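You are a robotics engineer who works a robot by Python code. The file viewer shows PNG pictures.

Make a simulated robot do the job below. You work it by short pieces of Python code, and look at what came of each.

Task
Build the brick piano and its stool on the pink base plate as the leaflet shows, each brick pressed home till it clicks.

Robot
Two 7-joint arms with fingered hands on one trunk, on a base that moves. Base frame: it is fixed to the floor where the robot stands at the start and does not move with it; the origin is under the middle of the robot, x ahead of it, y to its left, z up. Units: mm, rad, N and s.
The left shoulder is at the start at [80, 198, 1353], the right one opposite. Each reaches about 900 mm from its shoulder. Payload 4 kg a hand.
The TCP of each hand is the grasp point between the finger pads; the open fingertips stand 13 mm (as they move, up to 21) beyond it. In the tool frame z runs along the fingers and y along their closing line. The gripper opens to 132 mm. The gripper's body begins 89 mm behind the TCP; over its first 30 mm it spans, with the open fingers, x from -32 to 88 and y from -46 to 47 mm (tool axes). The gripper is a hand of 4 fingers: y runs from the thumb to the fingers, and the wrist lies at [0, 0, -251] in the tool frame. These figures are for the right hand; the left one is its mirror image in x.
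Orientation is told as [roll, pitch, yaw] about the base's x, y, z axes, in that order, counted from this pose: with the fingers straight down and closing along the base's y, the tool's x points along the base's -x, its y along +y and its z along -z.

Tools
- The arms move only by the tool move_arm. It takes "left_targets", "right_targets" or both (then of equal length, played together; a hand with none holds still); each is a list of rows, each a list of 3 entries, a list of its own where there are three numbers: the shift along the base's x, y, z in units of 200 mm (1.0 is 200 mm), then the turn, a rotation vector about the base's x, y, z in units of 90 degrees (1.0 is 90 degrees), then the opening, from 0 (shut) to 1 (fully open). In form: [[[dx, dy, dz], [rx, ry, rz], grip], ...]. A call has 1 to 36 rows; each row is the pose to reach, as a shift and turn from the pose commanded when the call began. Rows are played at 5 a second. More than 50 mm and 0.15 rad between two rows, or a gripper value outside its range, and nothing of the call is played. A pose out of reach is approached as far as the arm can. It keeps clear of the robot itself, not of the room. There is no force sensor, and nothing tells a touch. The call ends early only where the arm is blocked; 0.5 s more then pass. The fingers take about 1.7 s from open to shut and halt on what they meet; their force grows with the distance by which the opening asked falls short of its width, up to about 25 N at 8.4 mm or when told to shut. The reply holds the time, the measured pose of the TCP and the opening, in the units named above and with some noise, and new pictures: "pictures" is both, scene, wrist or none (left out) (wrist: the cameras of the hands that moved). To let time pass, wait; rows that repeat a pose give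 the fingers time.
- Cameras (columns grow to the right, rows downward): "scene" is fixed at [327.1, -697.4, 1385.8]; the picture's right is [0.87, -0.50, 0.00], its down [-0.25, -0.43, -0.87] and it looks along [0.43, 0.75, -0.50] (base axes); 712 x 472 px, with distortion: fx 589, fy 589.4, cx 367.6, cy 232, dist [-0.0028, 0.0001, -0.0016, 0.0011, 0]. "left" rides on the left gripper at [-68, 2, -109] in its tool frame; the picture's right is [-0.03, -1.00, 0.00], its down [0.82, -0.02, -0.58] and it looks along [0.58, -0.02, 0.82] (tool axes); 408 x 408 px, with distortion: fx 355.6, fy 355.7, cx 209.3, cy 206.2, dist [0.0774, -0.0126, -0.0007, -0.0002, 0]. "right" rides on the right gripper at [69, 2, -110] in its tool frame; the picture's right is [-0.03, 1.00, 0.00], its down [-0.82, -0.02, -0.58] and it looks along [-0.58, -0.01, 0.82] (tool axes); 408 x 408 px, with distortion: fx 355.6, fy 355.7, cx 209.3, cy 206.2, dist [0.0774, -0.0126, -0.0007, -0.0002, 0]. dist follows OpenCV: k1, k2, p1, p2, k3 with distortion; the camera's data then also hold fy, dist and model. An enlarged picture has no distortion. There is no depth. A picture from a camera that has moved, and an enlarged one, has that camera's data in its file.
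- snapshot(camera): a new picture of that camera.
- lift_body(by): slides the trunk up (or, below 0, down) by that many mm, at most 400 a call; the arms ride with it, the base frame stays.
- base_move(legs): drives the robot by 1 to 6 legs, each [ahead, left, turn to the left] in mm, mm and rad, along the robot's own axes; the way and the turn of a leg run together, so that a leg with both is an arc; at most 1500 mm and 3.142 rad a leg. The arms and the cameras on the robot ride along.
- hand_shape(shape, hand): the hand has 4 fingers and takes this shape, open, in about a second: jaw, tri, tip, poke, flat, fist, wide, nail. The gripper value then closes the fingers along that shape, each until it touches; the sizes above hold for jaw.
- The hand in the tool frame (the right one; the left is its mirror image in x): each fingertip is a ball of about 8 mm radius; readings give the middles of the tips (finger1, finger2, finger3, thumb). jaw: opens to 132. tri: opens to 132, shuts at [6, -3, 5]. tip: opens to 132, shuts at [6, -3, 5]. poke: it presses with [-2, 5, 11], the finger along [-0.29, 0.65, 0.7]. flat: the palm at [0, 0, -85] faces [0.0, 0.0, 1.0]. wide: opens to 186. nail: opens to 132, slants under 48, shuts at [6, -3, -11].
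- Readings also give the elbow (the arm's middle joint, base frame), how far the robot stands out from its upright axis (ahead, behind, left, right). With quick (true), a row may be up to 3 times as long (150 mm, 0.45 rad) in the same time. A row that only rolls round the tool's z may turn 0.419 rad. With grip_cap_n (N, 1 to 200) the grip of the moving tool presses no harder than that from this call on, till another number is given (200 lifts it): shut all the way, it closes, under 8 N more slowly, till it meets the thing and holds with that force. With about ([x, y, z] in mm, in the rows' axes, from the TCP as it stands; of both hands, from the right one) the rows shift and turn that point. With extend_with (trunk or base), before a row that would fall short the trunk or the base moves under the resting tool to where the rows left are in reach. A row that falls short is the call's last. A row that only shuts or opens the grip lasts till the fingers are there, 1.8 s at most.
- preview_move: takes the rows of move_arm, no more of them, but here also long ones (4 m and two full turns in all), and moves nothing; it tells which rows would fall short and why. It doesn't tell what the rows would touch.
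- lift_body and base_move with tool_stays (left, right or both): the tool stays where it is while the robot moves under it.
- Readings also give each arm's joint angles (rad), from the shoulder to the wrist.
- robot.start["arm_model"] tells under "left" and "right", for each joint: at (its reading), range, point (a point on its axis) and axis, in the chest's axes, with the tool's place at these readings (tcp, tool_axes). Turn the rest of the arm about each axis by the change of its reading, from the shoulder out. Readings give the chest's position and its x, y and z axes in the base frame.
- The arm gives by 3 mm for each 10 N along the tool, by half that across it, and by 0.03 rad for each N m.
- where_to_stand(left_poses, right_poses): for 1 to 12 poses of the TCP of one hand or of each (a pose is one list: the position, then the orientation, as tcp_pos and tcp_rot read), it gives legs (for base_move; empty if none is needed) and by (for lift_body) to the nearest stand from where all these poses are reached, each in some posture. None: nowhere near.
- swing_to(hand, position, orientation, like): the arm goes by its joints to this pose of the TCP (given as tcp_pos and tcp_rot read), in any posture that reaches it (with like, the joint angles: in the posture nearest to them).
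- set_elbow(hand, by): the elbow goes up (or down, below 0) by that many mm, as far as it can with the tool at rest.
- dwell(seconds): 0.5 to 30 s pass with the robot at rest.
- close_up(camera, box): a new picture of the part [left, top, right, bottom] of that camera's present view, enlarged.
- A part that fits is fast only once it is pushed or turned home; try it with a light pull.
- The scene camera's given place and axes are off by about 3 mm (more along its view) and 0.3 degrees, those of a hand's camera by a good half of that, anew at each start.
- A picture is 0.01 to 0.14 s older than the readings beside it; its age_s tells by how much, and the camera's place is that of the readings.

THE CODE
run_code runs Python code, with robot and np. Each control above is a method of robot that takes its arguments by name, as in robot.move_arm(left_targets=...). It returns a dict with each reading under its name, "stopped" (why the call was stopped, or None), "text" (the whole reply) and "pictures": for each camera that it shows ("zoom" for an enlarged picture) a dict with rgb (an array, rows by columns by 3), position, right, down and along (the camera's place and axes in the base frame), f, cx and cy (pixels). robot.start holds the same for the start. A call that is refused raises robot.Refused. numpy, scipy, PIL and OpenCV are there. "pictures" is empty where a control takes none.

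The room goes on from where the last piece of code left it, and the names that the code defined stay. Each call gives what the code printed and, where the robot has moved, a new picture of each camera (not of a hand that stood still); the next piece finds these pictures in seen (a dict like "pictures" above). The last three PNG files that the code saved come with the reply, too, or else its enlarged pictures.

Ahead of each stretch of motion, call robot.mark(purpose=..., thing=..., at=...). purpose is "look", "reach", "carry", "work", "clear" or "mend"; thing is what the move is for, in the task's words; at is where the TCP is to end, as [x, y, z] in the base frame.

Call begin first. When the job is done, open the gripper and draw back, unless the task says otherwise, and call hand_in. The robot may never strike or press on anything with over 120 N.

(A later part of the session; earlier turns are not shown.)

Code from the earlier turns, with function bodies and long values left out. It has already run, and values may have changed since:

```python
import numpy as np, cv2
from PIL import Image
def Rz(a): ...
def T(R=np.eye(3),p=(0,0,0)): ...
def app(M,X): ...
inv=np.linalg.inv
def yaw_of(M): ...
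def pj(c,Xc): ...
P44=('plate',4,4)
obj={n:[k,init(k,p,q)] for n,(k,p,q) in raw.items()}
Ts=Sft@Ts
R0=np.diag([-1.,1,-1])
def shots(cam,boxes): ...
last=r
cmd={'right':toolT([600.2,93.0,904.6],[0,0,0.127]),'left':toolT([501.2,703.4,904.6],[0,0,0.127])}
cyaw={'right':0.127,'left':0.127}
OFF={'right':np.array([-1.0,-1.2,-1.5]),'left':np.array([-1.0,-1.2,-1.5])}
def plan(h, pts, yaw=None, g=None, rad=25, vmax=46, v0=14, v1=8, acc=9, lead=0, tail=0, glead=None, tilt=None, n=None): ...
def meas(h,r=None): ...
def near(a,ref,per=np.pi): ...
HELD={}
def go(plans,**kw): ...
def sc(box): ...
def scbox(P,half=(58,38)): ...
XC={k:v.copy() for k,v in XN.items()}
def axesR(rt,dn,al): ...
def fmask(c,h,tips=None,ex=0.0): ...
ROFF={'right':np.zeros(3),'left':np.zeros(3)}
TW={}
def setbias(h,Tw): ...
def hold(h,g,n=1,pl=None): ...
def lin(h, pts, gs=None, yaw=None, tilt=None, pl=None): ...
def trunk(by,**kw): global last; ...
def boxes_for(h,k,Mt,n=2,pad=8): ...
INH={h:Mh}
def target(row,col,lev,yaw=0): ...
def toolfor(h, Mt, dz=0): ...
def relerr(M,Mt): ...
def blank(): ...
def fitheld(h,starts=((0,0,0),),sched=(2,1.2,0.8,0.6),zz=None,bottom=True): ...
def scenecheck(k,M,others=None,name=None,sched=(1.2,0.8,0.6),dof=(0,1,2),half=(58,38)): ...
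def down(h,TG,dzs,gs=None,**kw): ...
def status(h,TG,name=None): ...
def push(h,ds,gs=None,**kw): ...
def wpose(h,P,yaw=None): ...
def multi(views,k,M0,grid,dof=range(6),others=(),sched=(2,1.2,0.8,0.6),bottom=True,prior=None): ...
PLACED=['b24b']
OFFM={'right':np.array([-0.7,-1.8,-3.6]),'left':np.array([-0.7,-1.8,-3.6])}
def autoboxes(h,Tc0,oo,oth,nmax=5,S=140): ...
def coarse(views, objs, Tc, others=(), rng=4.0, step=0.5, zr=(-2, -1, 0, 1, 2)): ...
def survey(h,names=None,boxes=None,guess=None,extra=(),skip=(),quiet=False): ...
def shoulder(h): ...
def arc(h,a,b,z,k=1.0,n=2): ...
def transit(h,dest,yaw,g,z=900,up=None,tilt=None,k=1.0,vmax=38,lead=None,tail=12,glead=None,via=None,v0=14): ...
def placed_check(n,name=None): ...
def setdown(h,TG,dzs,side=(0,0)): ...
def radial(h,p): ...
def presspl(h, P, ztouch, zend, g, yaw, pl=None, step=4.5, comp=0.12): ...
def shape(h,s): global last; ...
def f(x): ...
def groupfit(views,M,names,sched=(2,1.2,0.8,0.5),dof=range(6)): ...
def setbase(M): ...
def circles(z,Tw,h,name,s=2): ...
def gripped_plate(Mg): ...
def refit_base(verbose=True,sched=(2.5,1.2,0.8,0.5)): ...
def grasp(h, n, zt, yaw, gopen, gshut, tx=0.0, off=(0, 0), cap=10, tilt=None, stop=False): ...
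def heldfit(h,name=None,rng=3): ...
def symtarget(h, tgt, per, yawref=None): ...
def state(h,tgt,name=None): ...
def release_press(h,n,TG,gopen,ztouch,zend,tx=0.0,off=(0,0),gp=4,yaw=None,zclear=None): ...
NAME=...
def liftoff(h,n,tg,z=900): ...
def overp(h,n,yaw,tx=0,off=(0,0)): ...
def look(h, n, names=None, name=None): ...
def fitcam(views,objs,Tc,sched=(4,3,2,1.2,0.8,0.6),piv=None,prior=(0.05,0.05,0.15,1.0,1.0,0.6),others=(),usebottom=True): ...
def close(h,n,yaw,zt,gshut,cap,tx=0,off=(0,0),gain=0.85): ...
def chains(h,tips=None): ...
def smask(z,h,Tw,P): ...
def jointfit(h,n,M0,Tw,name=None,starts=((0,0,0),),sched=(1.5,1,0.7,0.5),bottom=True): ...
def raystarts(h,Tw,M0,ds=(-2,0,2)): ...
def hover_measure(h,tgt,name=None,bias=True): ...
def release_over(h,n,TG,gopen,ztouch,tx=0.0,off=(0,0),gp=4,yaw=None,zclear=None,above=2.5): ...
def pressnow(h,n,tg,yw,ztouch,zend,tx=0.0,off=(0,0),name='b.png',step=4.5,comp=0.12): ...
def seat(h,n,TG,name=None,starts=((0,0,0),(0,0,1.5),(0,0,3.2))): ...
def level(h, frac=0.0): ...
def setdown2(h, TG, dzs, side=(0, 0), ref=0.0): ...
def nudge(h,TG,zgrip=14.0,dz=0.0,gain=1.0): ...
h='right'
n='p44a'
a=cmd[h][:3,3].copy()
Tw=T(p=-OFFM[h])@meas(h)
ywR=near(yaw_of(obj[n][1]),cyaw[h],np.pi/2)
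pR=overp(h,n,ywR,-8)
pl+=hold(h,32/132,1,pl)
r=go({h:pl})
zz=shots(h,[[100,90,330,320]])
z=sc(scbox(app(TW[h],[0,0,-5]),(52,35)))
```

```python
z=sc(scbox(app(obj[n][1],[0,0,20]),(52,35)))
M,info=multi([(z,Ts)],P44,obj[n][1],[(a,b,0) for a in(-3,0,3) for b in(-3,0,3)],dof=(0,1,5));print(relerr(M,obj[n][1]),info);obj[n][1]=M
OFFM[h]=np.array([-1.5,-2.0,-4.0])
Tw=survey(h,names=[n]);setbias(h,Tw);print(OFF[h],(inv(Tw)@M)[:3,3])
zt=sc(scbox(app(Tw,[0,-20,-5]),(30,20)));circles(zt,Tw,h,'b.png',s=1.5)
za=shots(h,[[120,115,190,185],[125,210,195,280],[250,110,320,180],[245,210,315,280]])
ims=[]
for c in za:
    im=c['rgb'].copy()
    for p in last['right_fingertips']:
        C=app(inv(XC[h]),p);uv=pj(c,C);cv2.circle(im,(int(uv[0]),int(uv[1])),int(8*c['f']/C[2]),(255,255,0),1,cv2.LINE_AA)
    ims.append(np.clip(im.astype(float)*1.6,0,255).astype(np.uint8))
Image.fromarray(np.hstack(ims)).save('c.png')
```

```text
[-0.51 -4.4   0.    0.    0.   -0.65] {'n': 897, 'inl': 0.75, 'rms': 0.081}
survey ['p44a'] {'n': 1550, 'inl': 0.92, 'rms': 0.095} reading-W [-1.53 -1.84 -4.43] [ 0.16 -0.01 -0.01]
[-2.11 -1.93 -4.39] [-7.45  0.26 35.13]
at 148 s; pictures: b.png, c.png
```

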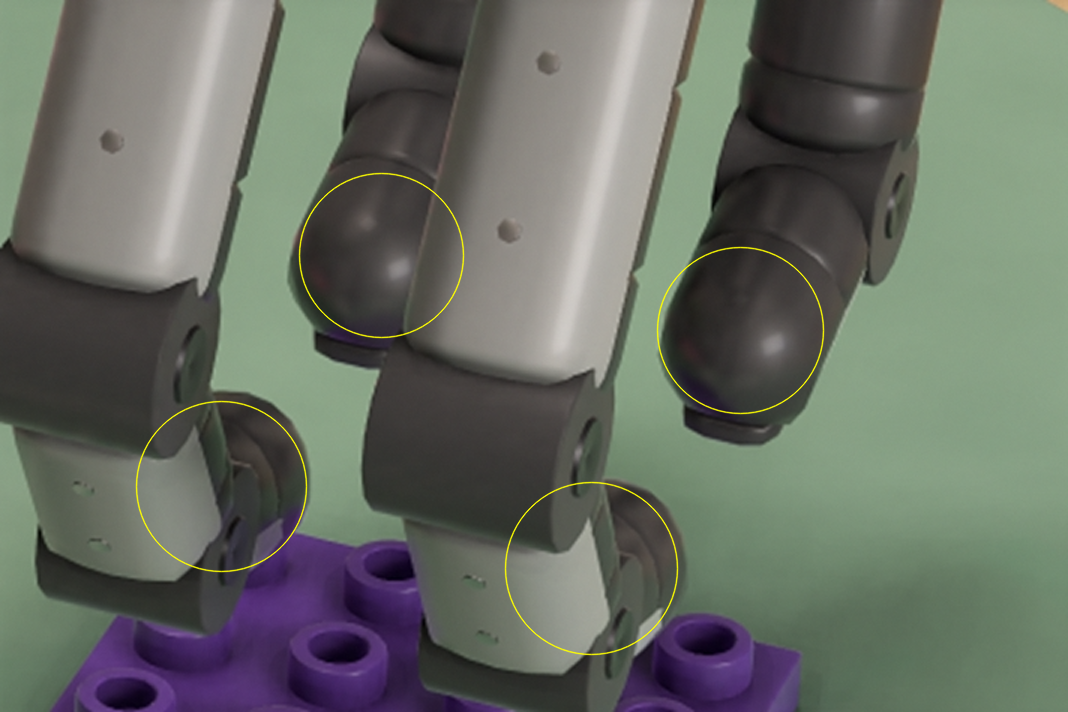

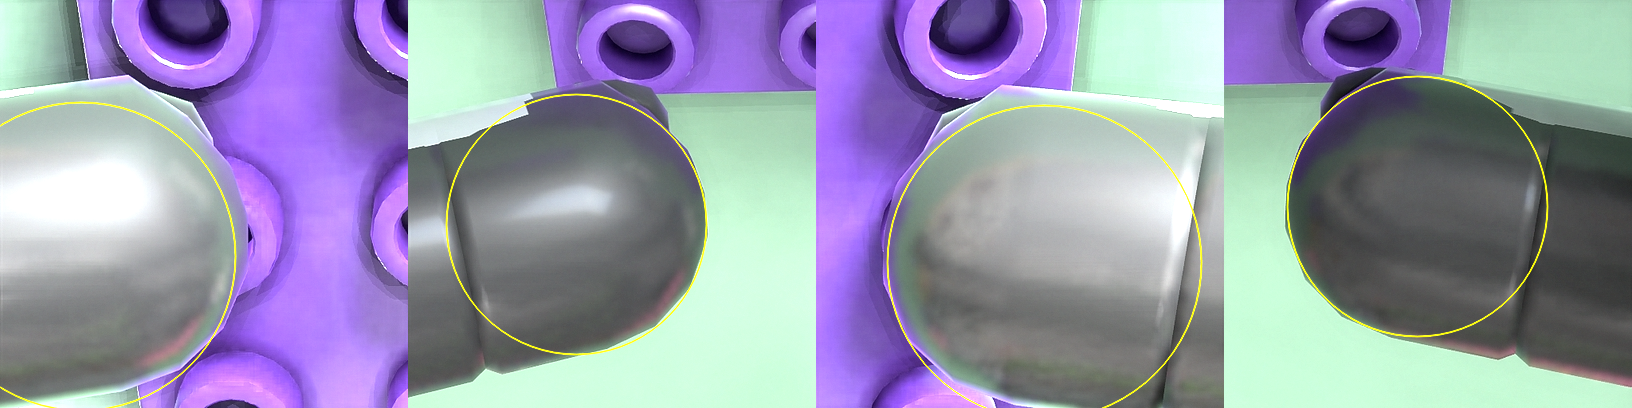

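```python
pR=overp(h,n,ywR,-7.5)
pl=lin(h,[pR+[0,0,z] for z in(28,20,15)],[g/132 for g in(26,26,26)],yaw=ywR,tilt=ROFF[h])
r=go({h:pl});print(r['right_fingertips'])
def chains(h,tips=None):
    tips=np.array(last[h+'_fingertips'] if tips is None else tips,float);out=[]
    for i,p in enumerate(tips):
        sg=1 if i<2 else -1;bx=[18,-18,-18,18][i]*(1 if h=='right' else -1);ay=p[1]*sg
        if p[2]<-4:
            a=np.radians(62);k1=p+[0,sg*21*np.sin(a),-21*np.cos(a)];k2=np.array([p[0],sg*(ay+36),-42.])
        else:
            a=np.radians((74-ay)*0.6+(8 if i<2 else 0));k1=p+[0,sg*19*np.sin(a),-19*np.cos(a)];k2=np.array([p[0],sg*(50.7+(ay-27)*0.35),-39.5])
        ch=[(p,8.8),((p+k1)/2,9.2),(k1,12.0),((k1+k2)/2,10.5),(k2,12.5),(np.array([bx,sg*34,-85]),11)]
        for (a,ra),(b,rb) in zip(ch[:-1],ch[1:]):
            for t in np.linspace(0,1,8): out.append((a+(b-a)*t,ra+(rb-ra)*t))
    return out
def fmask(c,h,tips=None,ex=0.0):
    m=np.zeros(c['rgb'].shape[:2],np.uint8);Xi=inv(XC[h])
    for p,rr in chains(h,tips):
        C=app(Xi,p)
        if C[2]<20: continue
        uv=pj(c,C);cv2.circle(m,(int(uv[0]),int(uv[1])),int((rr+ex)*c['f']/C[2]*(1+0.2*(C[0]**2+C[1]**2)/C[2]**2)),1,-1)
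    c['mask']=m==0;return c
Tw=survey(h,names=[n]);setbias(h,Tw);print(OFF[h],(inv(Tw)@obj[n][1])[:3,3])
pR=overp(h,n,ywR,-7.5)
r=go({h:lin(h,[pR+[0,0,z] for z in(12,8,5.5,5.0)])});print(r['right_fingertips'])
Tw=survey(h,names=[n]);print('give',Tw[:3,3]-(cmd[h][:3,3]-OFF[h]),(inv(Tw)@obj[n][1])[:3,3])
zt=sc(scbox(app(Tw,[0,0,-5]),(36,24)));circles(zt,Tw,h,'b.png',s=1.5)
```

```text
right t 149.3 rows 3 tcp [836.5 -24.1 820.8] err [ 0.61  1.02 -1.21] rot err [ 0.04  0.2  -0.38] w 25.5
["right joints allow a turn about the tool's z of: [4.363, -1.745]"]
[[18.0, 20.8, -12.3], [-17.8, 21.0, -11.0], [-18.3, -21.2, -11.1], [18.2, -21.4, -10.7]]
survey ['p44a'] {'n': 868, 'inl': 0.9, 'rms': 0.091} reading-W [-1.37 -0.99 -4.18] [ 0.11 -0.03 -0.1 ]
[-1.98 -2.   -2.97] [-7.36  0.01 13.58]
right t 150.3 rows 4 tcp [837.9 -25.8 817.1] err [ 1.88 -0.61  3.67] rot err [-0.07  0.05 -0.32] w 25.9
["right joints allow a turn about the tool's z of: [4.363, -1.745]"]
[[18.0, 20.8, -12.3], [-17.8, 21.0, -11.0], [-18.3, -21.2, -11.1], [18.2, -21.4, -10.7]]
survey ['p44a'] {'n': 822, 'inl': 0.9, 'rms': 0.095} reading-W [-0.31 -2.28 -3.17] [ 0.14 -0.01 -0.01]
give [ 0.21 -0.33  3.87] [-7.92  0.03  8.84]
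at 150 s; pictures: scene, right, b.png
```

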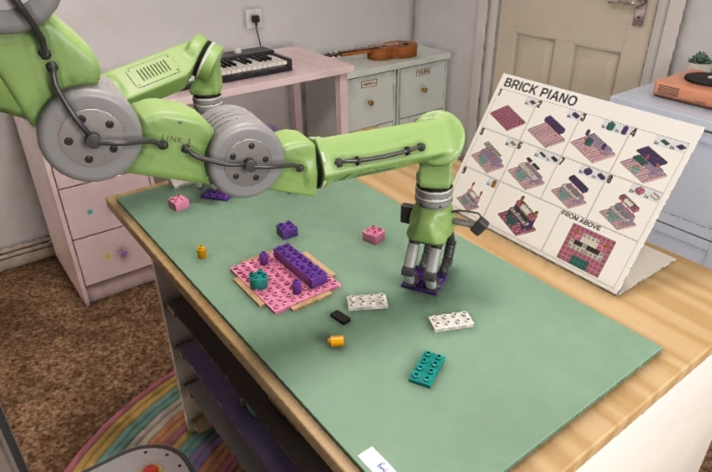

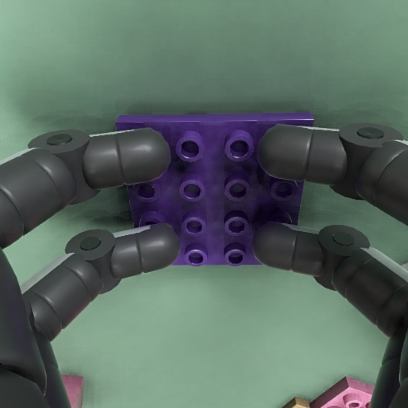

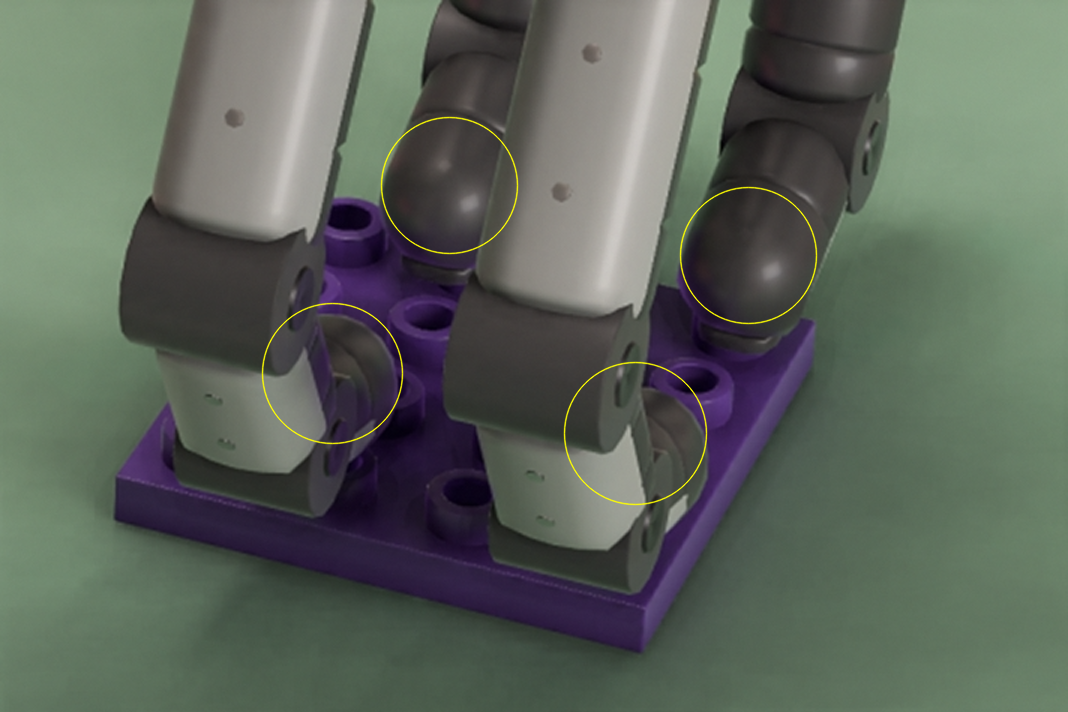

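```python
a=cmd[h][:3,3].copy();pl=lin(h,[a+[0,0,1.2]],[22/132]);pl+=hold(h,12/132,2,pl)
r=go({h:pl},grip_cap_n=8);print(r['right_fingertips'])
HELD[h]=n;INH[h]=inv(Tw)@obj[n][1];heldfit(h,'a.png')
Tw=obj[n][1]@inv(INH[h]);print('give',Tw[:3,3]-(cmd[h][:3,3]-OFF[h]))
zt=sc(scbox(app(Tw,[0,0,-5]),(36,24)));circles(zt,Tw,h,'b.png',s=1.5)
```

```text
right t 151.4 rows 3 tcp [837.2 -25.7 812.8] err [ 1.18 -0.51 -1.83] rot err [-0.07  0.05 -0.32] w 11.3
["right joints allow a turn about the tool's z of: [4.363, -1.745]"]
[[18.7, 10.0, -13.5], [-18.0, 9.6, -13.3], [-18.1, -9.1, -14.0], [17.9, -12.3, -12.3]]
held p44a pos [-7.54 -0.65  6.86] change [ 0.37  0.68  1.99  0.35 -0.86 -0.12] {'n': 317, 'inl': 0.82, 'rms': 0.098}
give [-0.45 -0.47  0.57]
at 151 s; pictures: scene, right, a.png, b.png
```

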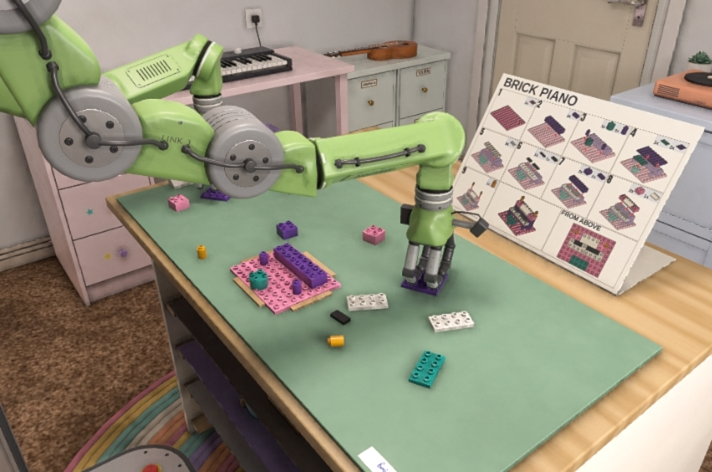

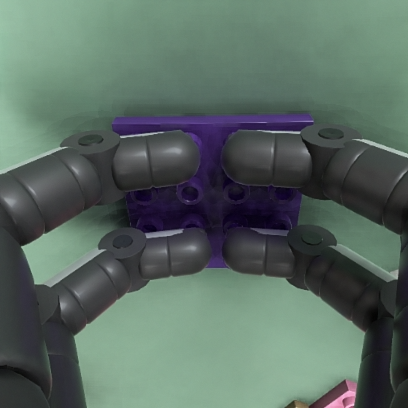

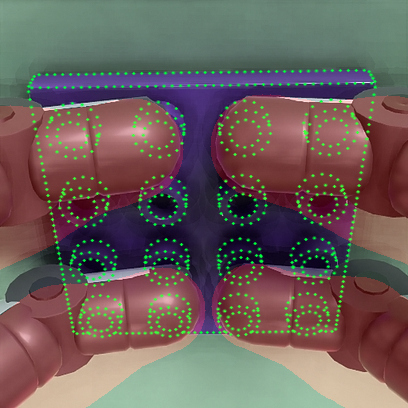

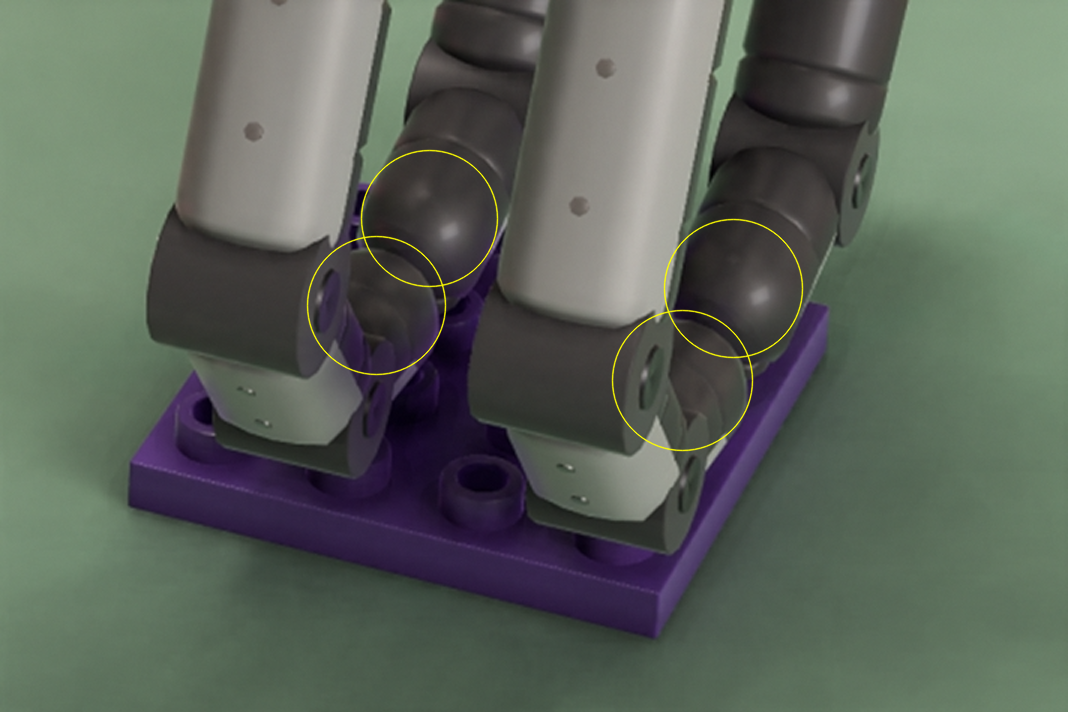

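```python
del HELD[h]
a=cmd[h][:3,3].copy();r=go({h:lin(h,[a+[0,0,d] for d in(4,14,26,34)],[14/132,20/132,26/132,32/132])})
shape(h,'jaw')
pR=overp(h,n,ywR,-7.5)+Rz(ywR)@R0@np.array([0,1.0,0])
pl=lin(h,[pR+[0,0,40]]*8,list(np.linspace(118,14,8)/132),yaw=ywR,tilt=ROFF[h]);pl+=lin(h,[pR+[0,0,36],pR+[0,0,32]],pl=pl)
r=go({h:pl});print(r['right_fingertips'])
z=sc(scbox(app(obj[n][1],[0,0,20]),(52,35)))
M,info=multi([(z,Ts)],P44,obj[n][1],[(0,0,0),(2,0,0),(-2,0,0),(0,2,0),(0,-2,0)],dof=(0,1,5));print(relerr(M,obj[n][1]),info);obj[n][1]=M
Tw=survey(h,names=[n]);setbias(h,Tw);print(OFF[h],(inv(Tw)@M)[:3,3])
zt=sc(scbox(app(Tw,[0,0,5]),(30,20)));circles(zt,Tw,h,'b.png',s=1.5)
```

```text
right t 152.7 rows 4 tcp [835.5 -24.5 848.5] err [-0.52  0.69 -0.13] rot err [-0.07  0.05 -0.32] w 30.2
["right joints allow a turn about the tool's z of: [4.363, -1.745]"]
jaw None 153.6 131.0 [[17.8, 73.4, 6.0], [-17.8, 74.2, 4.9], [-17.3, -73.3, 6.3], [17.6, -73.1, 5.9]]
right t 160.0 rows 10 tcp [836.  -24.4 838.9] err [ 0.78  1.39 -1.53] rot err [ 0.05 -0.03 -0.4 ] w 14.3
["right joints allow a turn about the tool's z of: [4.363, -1.745]"]
[[17.8, 15.7, 5.2], [-17.3, 15.2, 5.2], [-17.8, -15.1, 4.7], [17.8, -15.1, 5.0]]
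[-0.07 -0.09  0.    0.    0.    0.12] {'n': 897, 'inl': 0.62, 'rms': 0.118}
survey ['p44a'] {'n': 823, 'inl': 0.88, 'rms': 0.092} reading-W [-0.37 -1.08 -4.2 ] [ 0.08 -0.01 -0.08]
[-1.16 -2.46 -2.67] [-6.78 -1.17 31.69]
at 160 s; pictures: scene, right, b.png
```

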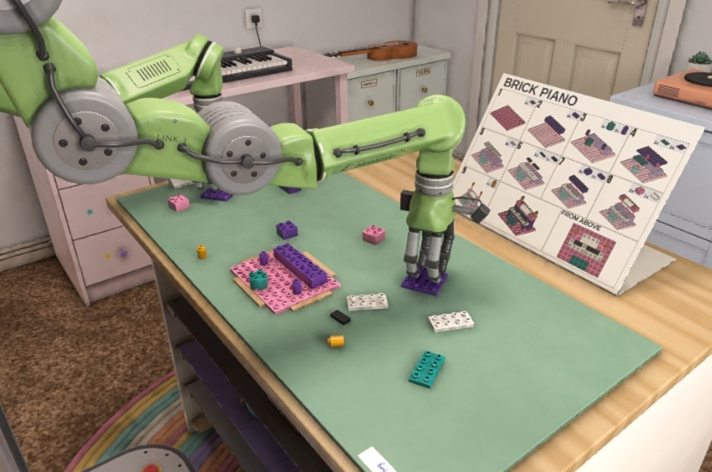

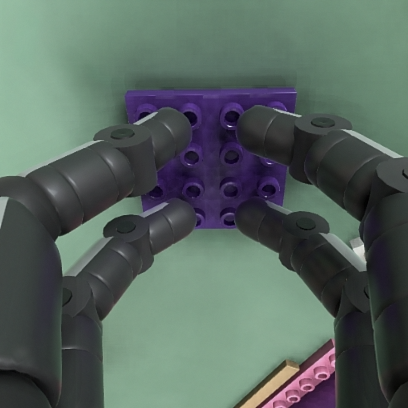

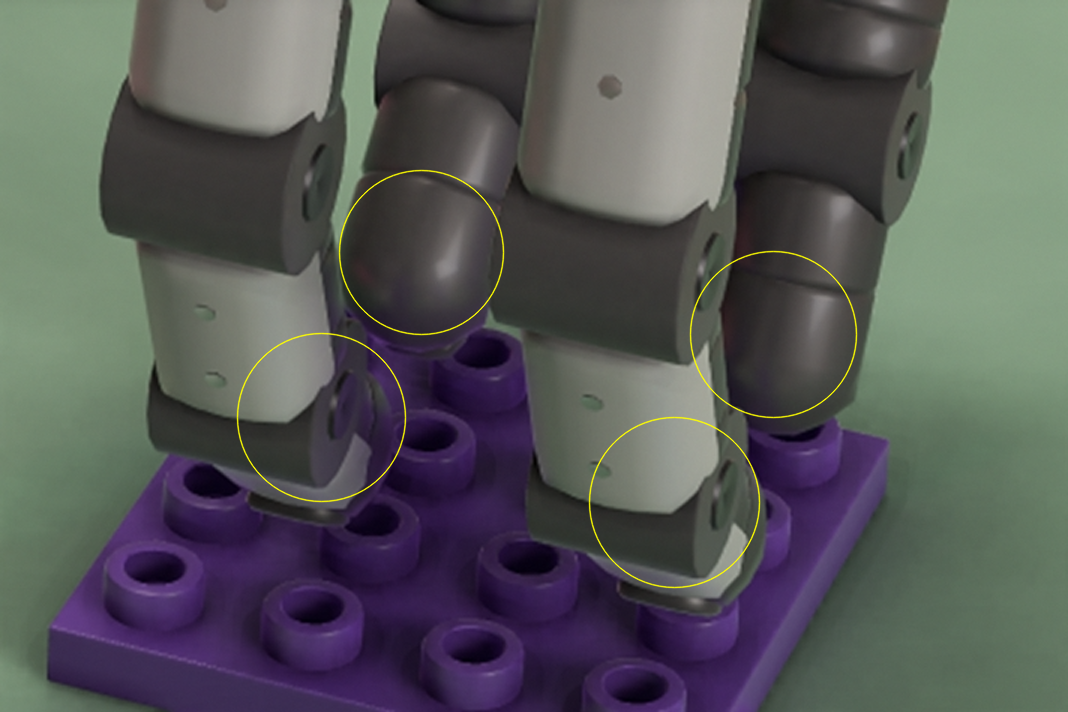

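```python
pR=overp(h,n,ywR,-7.5)+Rz(ywR)@R0@np.array([0,1.0,0])
r=go({h:lin(h,[pR+[0,0,z] for z in(28,24.5,22.3,21.8)])});print(r['right_fingertips'])
Tw=survey(h,names=[n]);print('give',Tw[:3,3]-(cmd[h][:3,3]-OFF[h]),(inv(Tw)@obj[n][1])[:3,3])
zt=sc(scbox(app(Tw,[0,0,5]),(30,20)));circles(zt,Tw,h,'b.png',s=1.5)
```

```text
right t 160.9 rows 4 tcp [837.2 -26.2 831.3] err [1.27 0.04 0.77] rot err [ 0.08 -0.16 -0.34] w 14.3
["right joints allow a turn about the tool's z of: [4.363, -1.745]"]
[[17.8, 15.7, 5.2], [-17.3, 15.2, 5.2], [-17.8, -15.1, 4.7], [17.8, -15.1, 5.0]]
survey ['p44a'] {'n': 855, 'inl': 0.88, 'rms': 0.096} reading-W [-1.   -1.92 -4.56] [ 0.08 -0.01  0.03]
give [ 1.11 -0.5   2.66] [-8.64 -0.24 24.44]
at 161 s; pictures: scene, right, b.png
```

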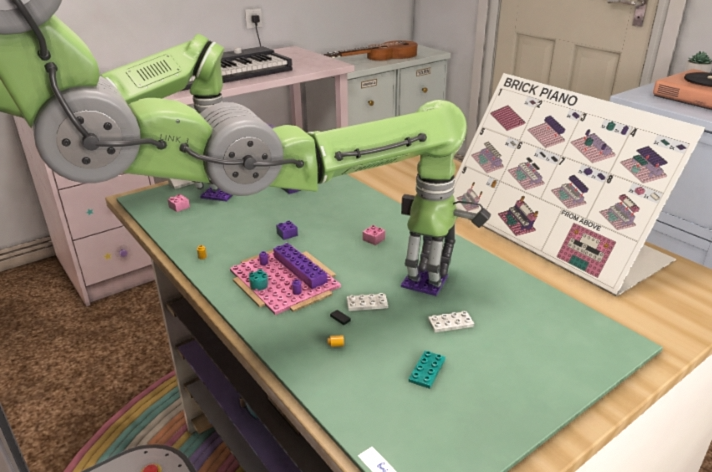

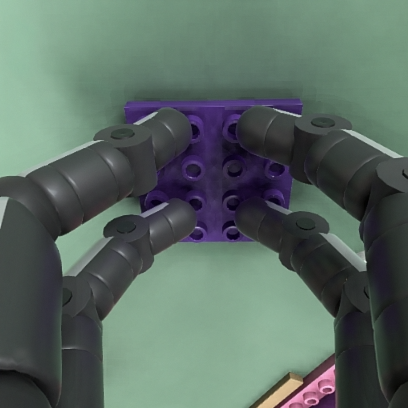

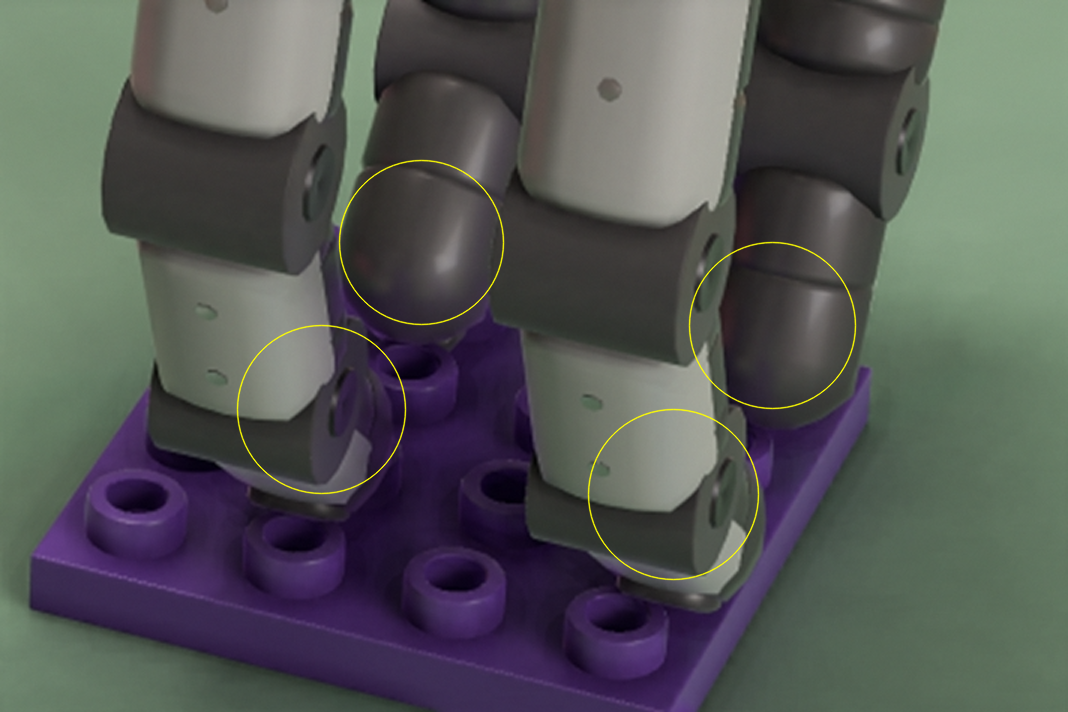

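```python
r=go({h:hold(h,4/132,2)},grip_cap_n=8);print(r['right_fingertips'])
HELD[h]=n;INH[h]=inv(Tw)@obj[n][1];heldfit(h,'a.png')
Tw=obj[n][1]@inv(INH[h]);print('give',Tw[:3,3]-(cmd[h][:3,3]-OFF[h]))
zt=sc(scbox(app(Tw,[0,0,5]),(30,20)));circles(zt,Tw,h,'b.png',s=1.5)
```

```text
right t 161.7 rows 2 tcp [837.  -26.9 831.6] err [ 1.07 -0.66  1.07] rot err [ 0.11 -0.2  -0.46] w 10.0
["right joints allow a turn about the tool's z of: [4.363, -1.745]"]
[[18.5, 12.7, 5.8], [-17.8, 11.8, 6.6], [-18.7, -13.0, 6.0], [18.2, -11.2, 4.8]]
held p44a pos [-8.45 -0.51 25.24] change [ 0.19  0.28 -0.8   0.07 -0.08  0.04] {'n': 331, 'inl': 0.82, 'rms': 0.1}
give [ 0.81 -0.53  3.45]
at 162 s; pictures: scene, right, a.png, b.png
```

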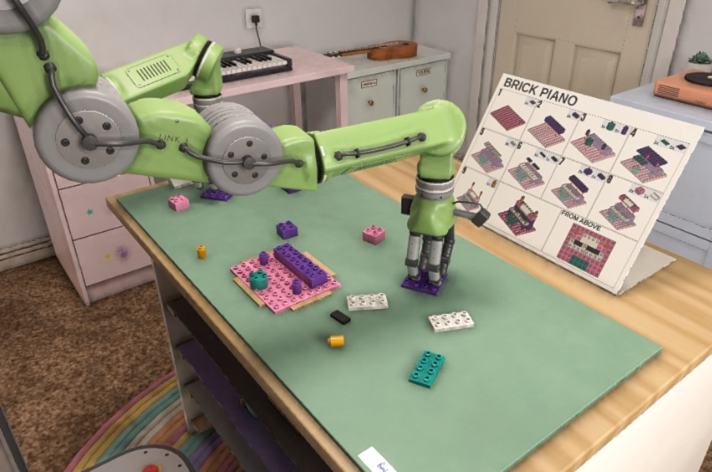

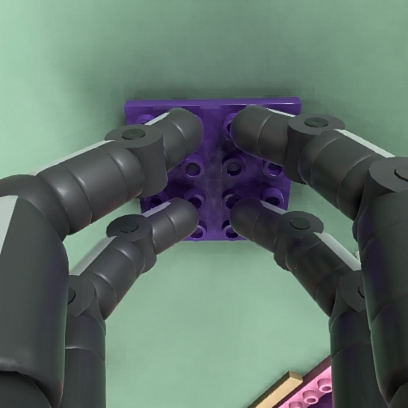

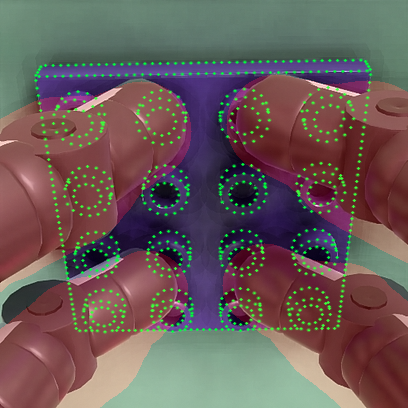

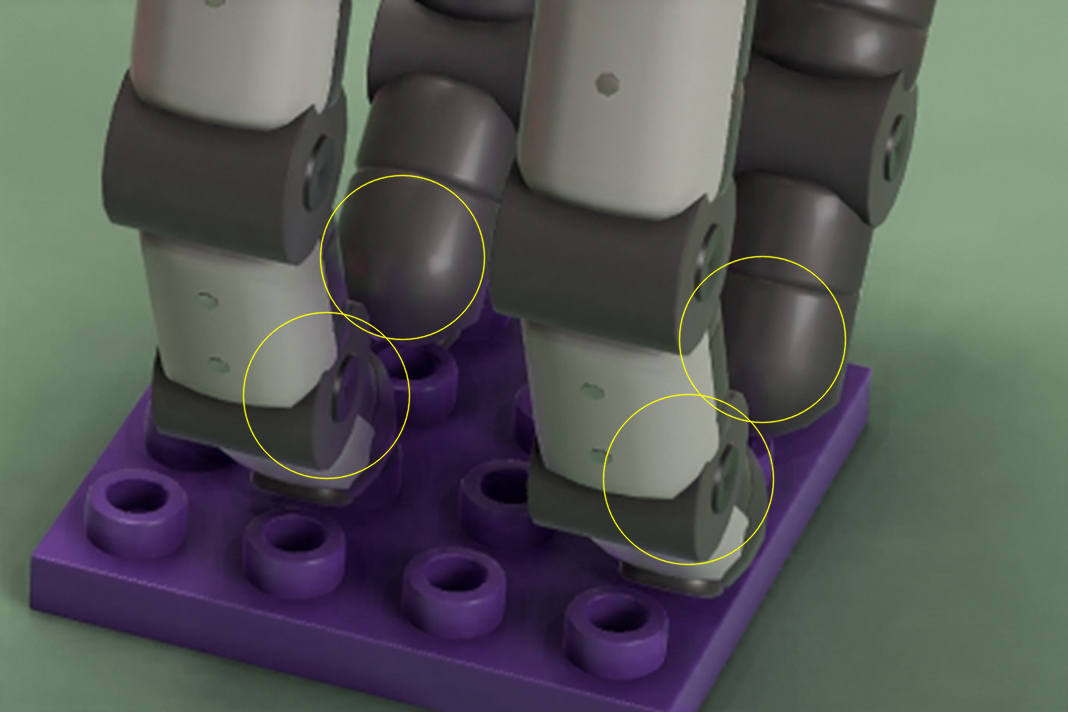

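```python
a=cmd[h][:3,3].copy()
r=go({h:lin(h,[a+[0,0,d] for d in(2,4,7,12,18)])});print(r['right_fingertips']);info=heldfit(h,'a.png')
```

```text
right t 163.1 rows 5 tcp [835.7 -27.9 848.5] err [-0.23 -1.66 -0.03] rot err [ 0.08 -0.16 -0.34] w 7.0
["right joints allow a turn about the tool's z of: [4.363, -1.745]"]
[[18.0, 6.1, 3.0], [-17.8, 11.8, 6.6], [-18.0, -15.0, 5.6], [17.6, -7.0, 3.0]]
held p44a pos [-8.27 -1.19 25.97] change [ 0.18  0.68 -0.73 -0.04  0.64  3.36] {'n': 277, 'inl': 0.91, 'rms': 0.075}
at 163 s; pictures: scene, right, a.png
```

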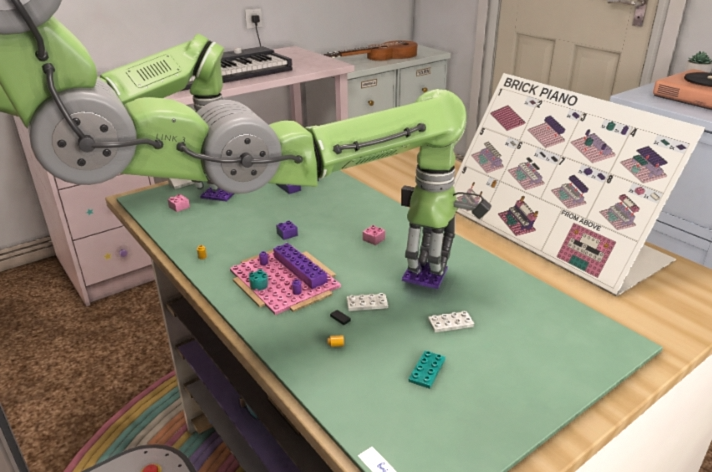

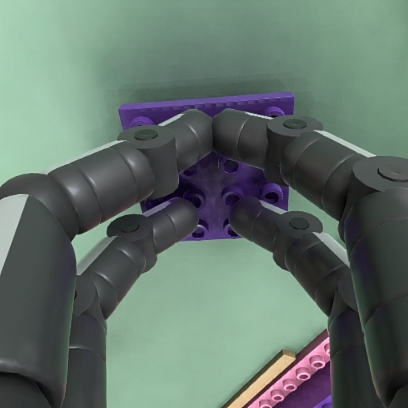

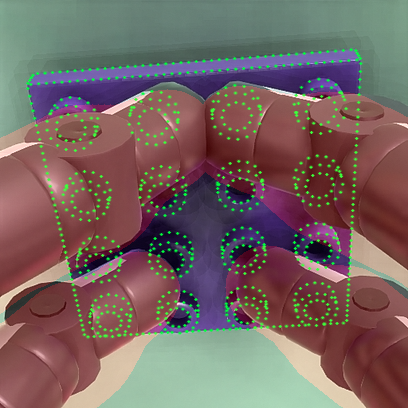

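```python
tg=symtarget(h,(2.5,6.5,19.2),np.pi/2,np.radians(97.4));TG=target(*tg)
OFF[h]=np.array([-1.6,-1.6,-3.4])
p,y,tl=toolfor(h,TG,14);print(p,np.degrees(y),np.degrees(tl))
robot.mark(purpose='carry',thing=NAME[n],at=[float(v) for v in toolfor(h,TG,3)[0]])
a=cmd[h][:3,3].copy();zt=p[2]+8
pl=plan(h,[np.r_[a[:2],zt],np.r_[p[:2],zt],p],yaw=y,tilt=tl,rad=14,vmax=24,v0=6,v1=4,acc=3.5,lead=20,tail=12)
r=go({h:pl});print(r['right_fingertips'])
TG,e=hover_measure(h,tg,'b.png')
```

```text
[645.47  72.86 873.57] 94.68335899547549 [-0.68 -0.38  0.  ]
right t 166.6 rows 16 tcp [648.1  71.6 872.9] err [ 2.63 -1.26 -0.67] rot err [-0.    0.21 -0.09] w 7.0
["right joints allow a turn about the tool's z of: [4.014, -2.443]"]
[[18.0, 6.1, 3.0], [-17.8, 11.8, 6.6], [-17.4, -14.6, 6.7], [17.6, -7.0, 3.0]]
base [-0.02 -0.07 -0.01] home [-1.   -0.36 -0.06] {'n': 3406, 'inl': 0.62}
held p44a pos [-8.41 -1.16 26.15] change [-0.15 -0.02 -0.18 -0.05  0.61 -0.19] {'n': 273, 'inl': 0.88, 'rms': 0.107}
survey ['b24a', 'b24b', 'tealr', 'lega', 'legb', 'base'] {'n': 1911, 'inl': 0.86, 'rms': 0.084} reading-W [-0.17 -3.04 -4.68] [ 0.22 -0.1   0.13]
>> err(plate axes) [ 1.    0.11 14.67  0.44  0.27 -0.18] {'n': 809, 'inl': 0.8, 'rms': 0.118} in hand [-8.34 -1.13 25.89] give [1.2  0.18 0.61]
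at 167 s; pictures: scene, right, b.png
```

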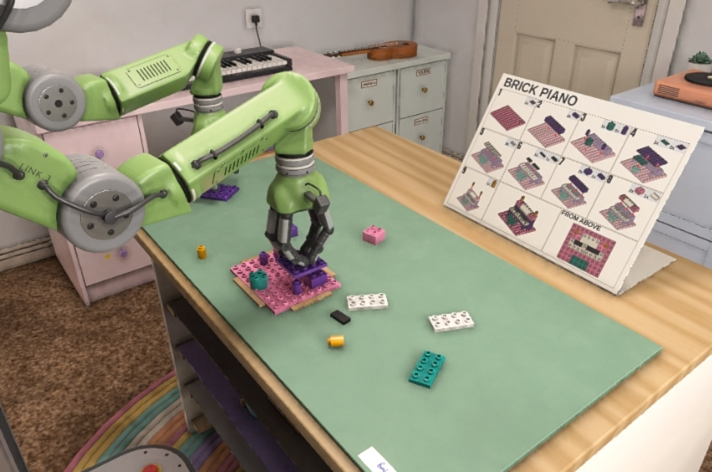

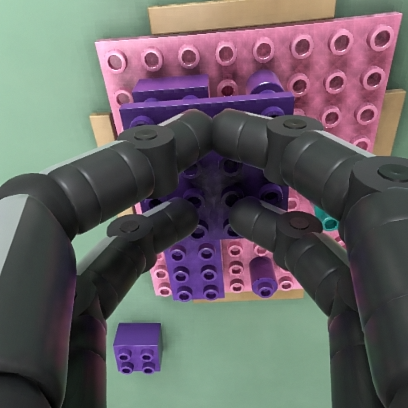

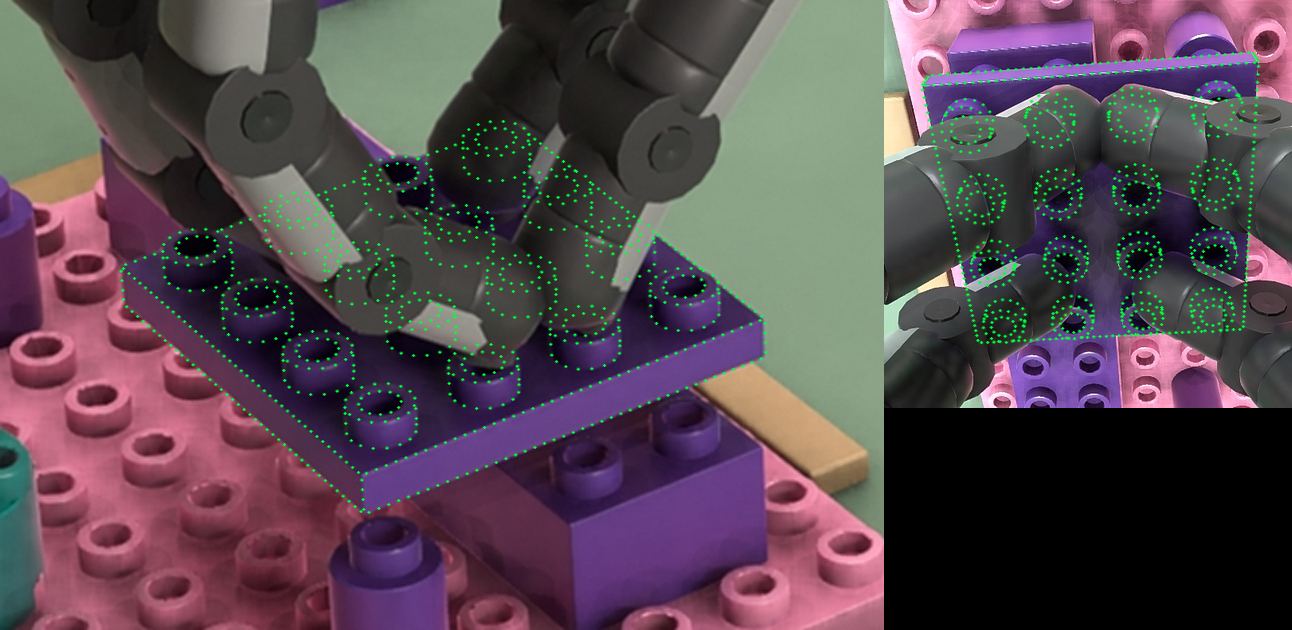

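```python
r=go({h:setdown2(h,TG,[11,7.5,6.2])})
TG,e=hover_measure(h,tg)
r=go({h:setdown2(h,TG,[4.5,3,2.2])})
TG,e=hover_measure(h,tg,'b.png',bias=False)
```

```text
right t 167.5 rows 3 tcp [647.2  71.8 864.8] err [ 2.71 -0.82 -0.3 ] rot err [-0.    0.21 -0.09] w 7.0
["right joints allow a turn about the tool's z of: [4.014, -2.443]"]
base [-0.01  0.04  0.02] home [-1.01 -0.33 -0.04] {'n': 3407, 'inl': 0.62}
held p44a pos [-8.38 -1.19 26.05] change [-0.04  0.06 -0.17  0.11  0.07 -0.03] {'n': 276, 'inl': 0.86, 'rms': 0.105}
survey ['b24a', 'b24b', 'tealr', 'lega', 'legb', 'base'] {'n': 1936, 'inl': 0.86, 'rms': 0.083} reading-W [ 0.63 -3.47 -3.46] [ 0.16 -0.15  0.1 ]
>> err(plate axes) [-0.54  0.92  5.4   0.73  0.42 -0.19] {'n': 814, 'inl': 0.78, 'rms': 0.128} in hand [-8.31 -1.22 25.84] give [-0.72  0.87 -0.86]
right t 168.9 rows 3 tcp [646.6  72.4 863.3] err [1.46 0.62 1.4 ] rot err [ 0.12  0.1  -0.09] w 7.1
["right joints allow a turn about the tool's z of: [4.014, -2.443]"]
base [ 0.21 -0.42 -0.09] home [-0.81 -0.75 -0.13] {'n': 3409, 'inl': 0.62}
held p44a pos [-8.29 -1.18 25.75] change [ 0.02 -0.04  0.09  0.52 -1.54  0.07] {'n': 264, 'inl': 0.87, 'rms': 0.105}
survey ['b24a', 'b24b', 'tealr', 'lega', 'legb', 'base'] {'n': 1981, 'inl': 0.86, 'rms': 0.083} reading-W [-0.92 -1.72 -2.68] [ 0.21 -0.11  0.03]
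>> err(plate axes) [ 0.06 -0.01  3.58 -0.76 -0.04 -0.  ] {'n': 787, 'inl': 0.78, 'rms': 0.132} in hand [-8.16 -1.13 25.4 ] give [ 0.3  -0.31  0.92]
at 169 s; pictures: scene, right, b.png
```

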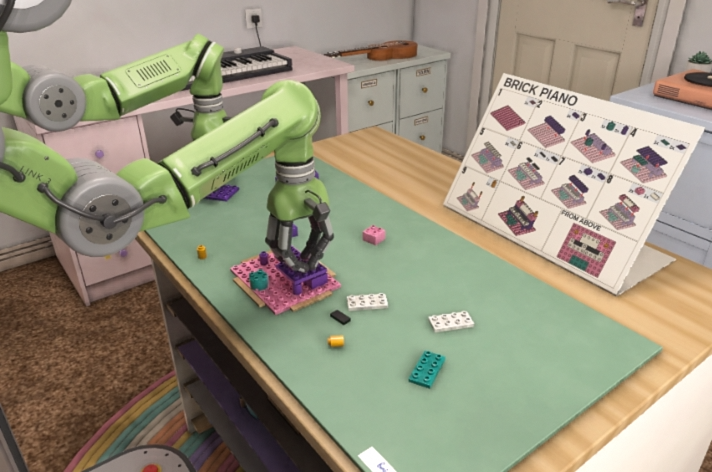

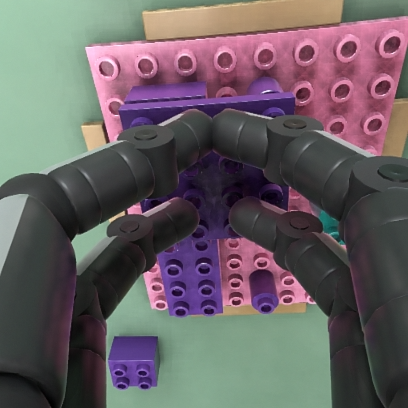

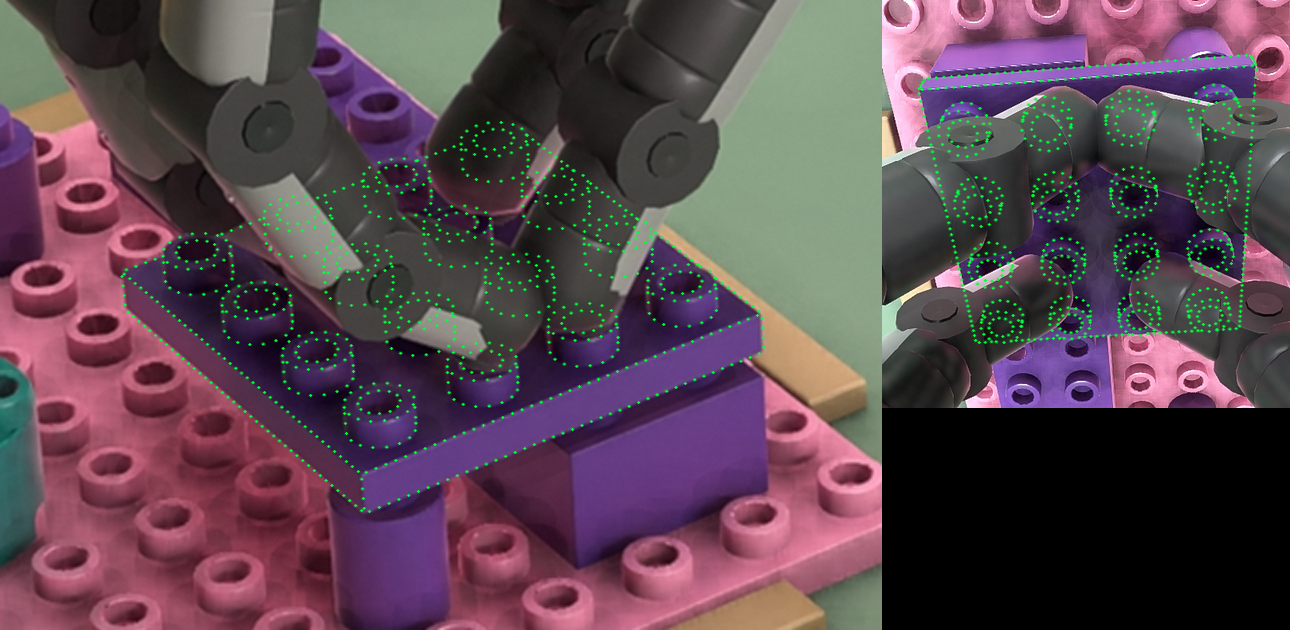

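```python
def rehover(h,n,TG,gopen,ztouch,tx=0.0,off=(0,0),gp=16,yaw=None,above=2.5):
    # for parts held by their studs: open a little, rise clear of the studs, go over the pressing spot
    obj[n][1]=TW[h]@INH[h];del HELD[h];PLACED.append(n)
    yw=near(yaw_of(obj['base'][1]),cyaw[h],np.pi/2) if yaw is None else yaw
    P=app(obj['base'][1],app(inv(obj['base'][1]),TG[:3,3])+np.r_[off,0])-Rz(yw)@R0@np.array([tx,0,0.]);q=P+OFF[h]
    robot.mark(purpose='work',thing=NAME[n],at=[float(v) for v in q+[0,0,ztouch-4]])
    p=cmd[h][:3,3].copy();zc=q[2]+ztouch+above+2
    pl=lin(h,[p+[0,0,0.3],p+[0,0,0.8],p+[0,0,3.5],np.r_[p[:2],zc]],[gopen/132]*4)
    pl+=lin(h,[np.r_[q[:2],zc],q+[0,0,ztouch+above]],[gp/132]*2,yaw=yw,tilt=ROFF[h],pl=pl)
    r=go({h:pl});print(r[h+'_fingertips']);return yw
yw=rehover(h,n,TG,15,30.2,off=(9.5,0),gp=15)
refit_base();e=seat(h,n,target(*tg));setbias(h,TW[h])
assert max(abs(e[0]),abs(e[1]))<0.6 and e[2]<4.3
e=pressnow(h,n,tg,yw,30,10,off=(9,-1))
```

```text
right t 171.2 rows 6 tcp [654.7  79.5 865.9] err [-0.65 -1.07 -0.55] rot err [ 0.15  0.16 -0.11] w 13.9
["right joints allow a turn about the tool's z of: [4.014, -2.443]"]
[[18.8, 14.7, 4.5], [-17.8, 14.4, 5.5], [-17.3, -16.4, 5.3], [18.0, -16.1, 6.2]]
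base [-0.01 -0.04 -0.02] home [-0.82 -0.79 -0.15] {'n': 3446, 'inl': 0.68}
survey ['b24a', 'b24b', 'tealr', 'lega', 'legb', 'base'] {'n': 1896, 'inl': 0.88, 'rms': 0.082} reading-W [-1.91 -2.44 -3.46] [ 0.19 -0.19  0.2 ]
>> seat p44a [ 0.07 -0.12  3.53 -0.58 -0.15 -0.08] {'n': 1033, 'inl': 0.72, 'rms': 0.145}  give [-0.82 -1.28 -0.25] force ~-1 N  TCP [ 8.55 -1.11 32.45]
right t 172.9 rows 6 tcp [658.6  80.6 859. ] err [ 4.89  0.48 15.01] rot err [ 0.25 -0.94 -0.28] w 16.1
["right joints allow a turn about the tool's z of: [3.84, -2.443]"]
[[17.8, 13.2, 4.0], [-18.0, 12.3, 4.1], [-17.8, -13.9, 4.3], [18.0, -13.9, 4.0]]
base [-0.01 -0.    0.  ] home [-0.83 -0.8  -0.15] {'n': 3444, 'inl': 0.64}
survey ['b24a', 'b24b', 'tealr', 'lega', 'legb', 'base'] {'n': 1373, 'inl': 0.91, 'rms': 0.079} reading-W [-0.73 -2.2  -3.06] [ 0.17 -0.15  0.01]
>> seat p44a [-0.03 -0.08  1.79 -0.38  2.94 -0.17] {'n': 938, 'inl': 0.7, 'rms': 0.145}  give [ 4.36  1.31 15.16] force ~51 N  TCP [11.36 -0.61 25.16]
at 173 s; pictures: scene, right, left, b.png
```

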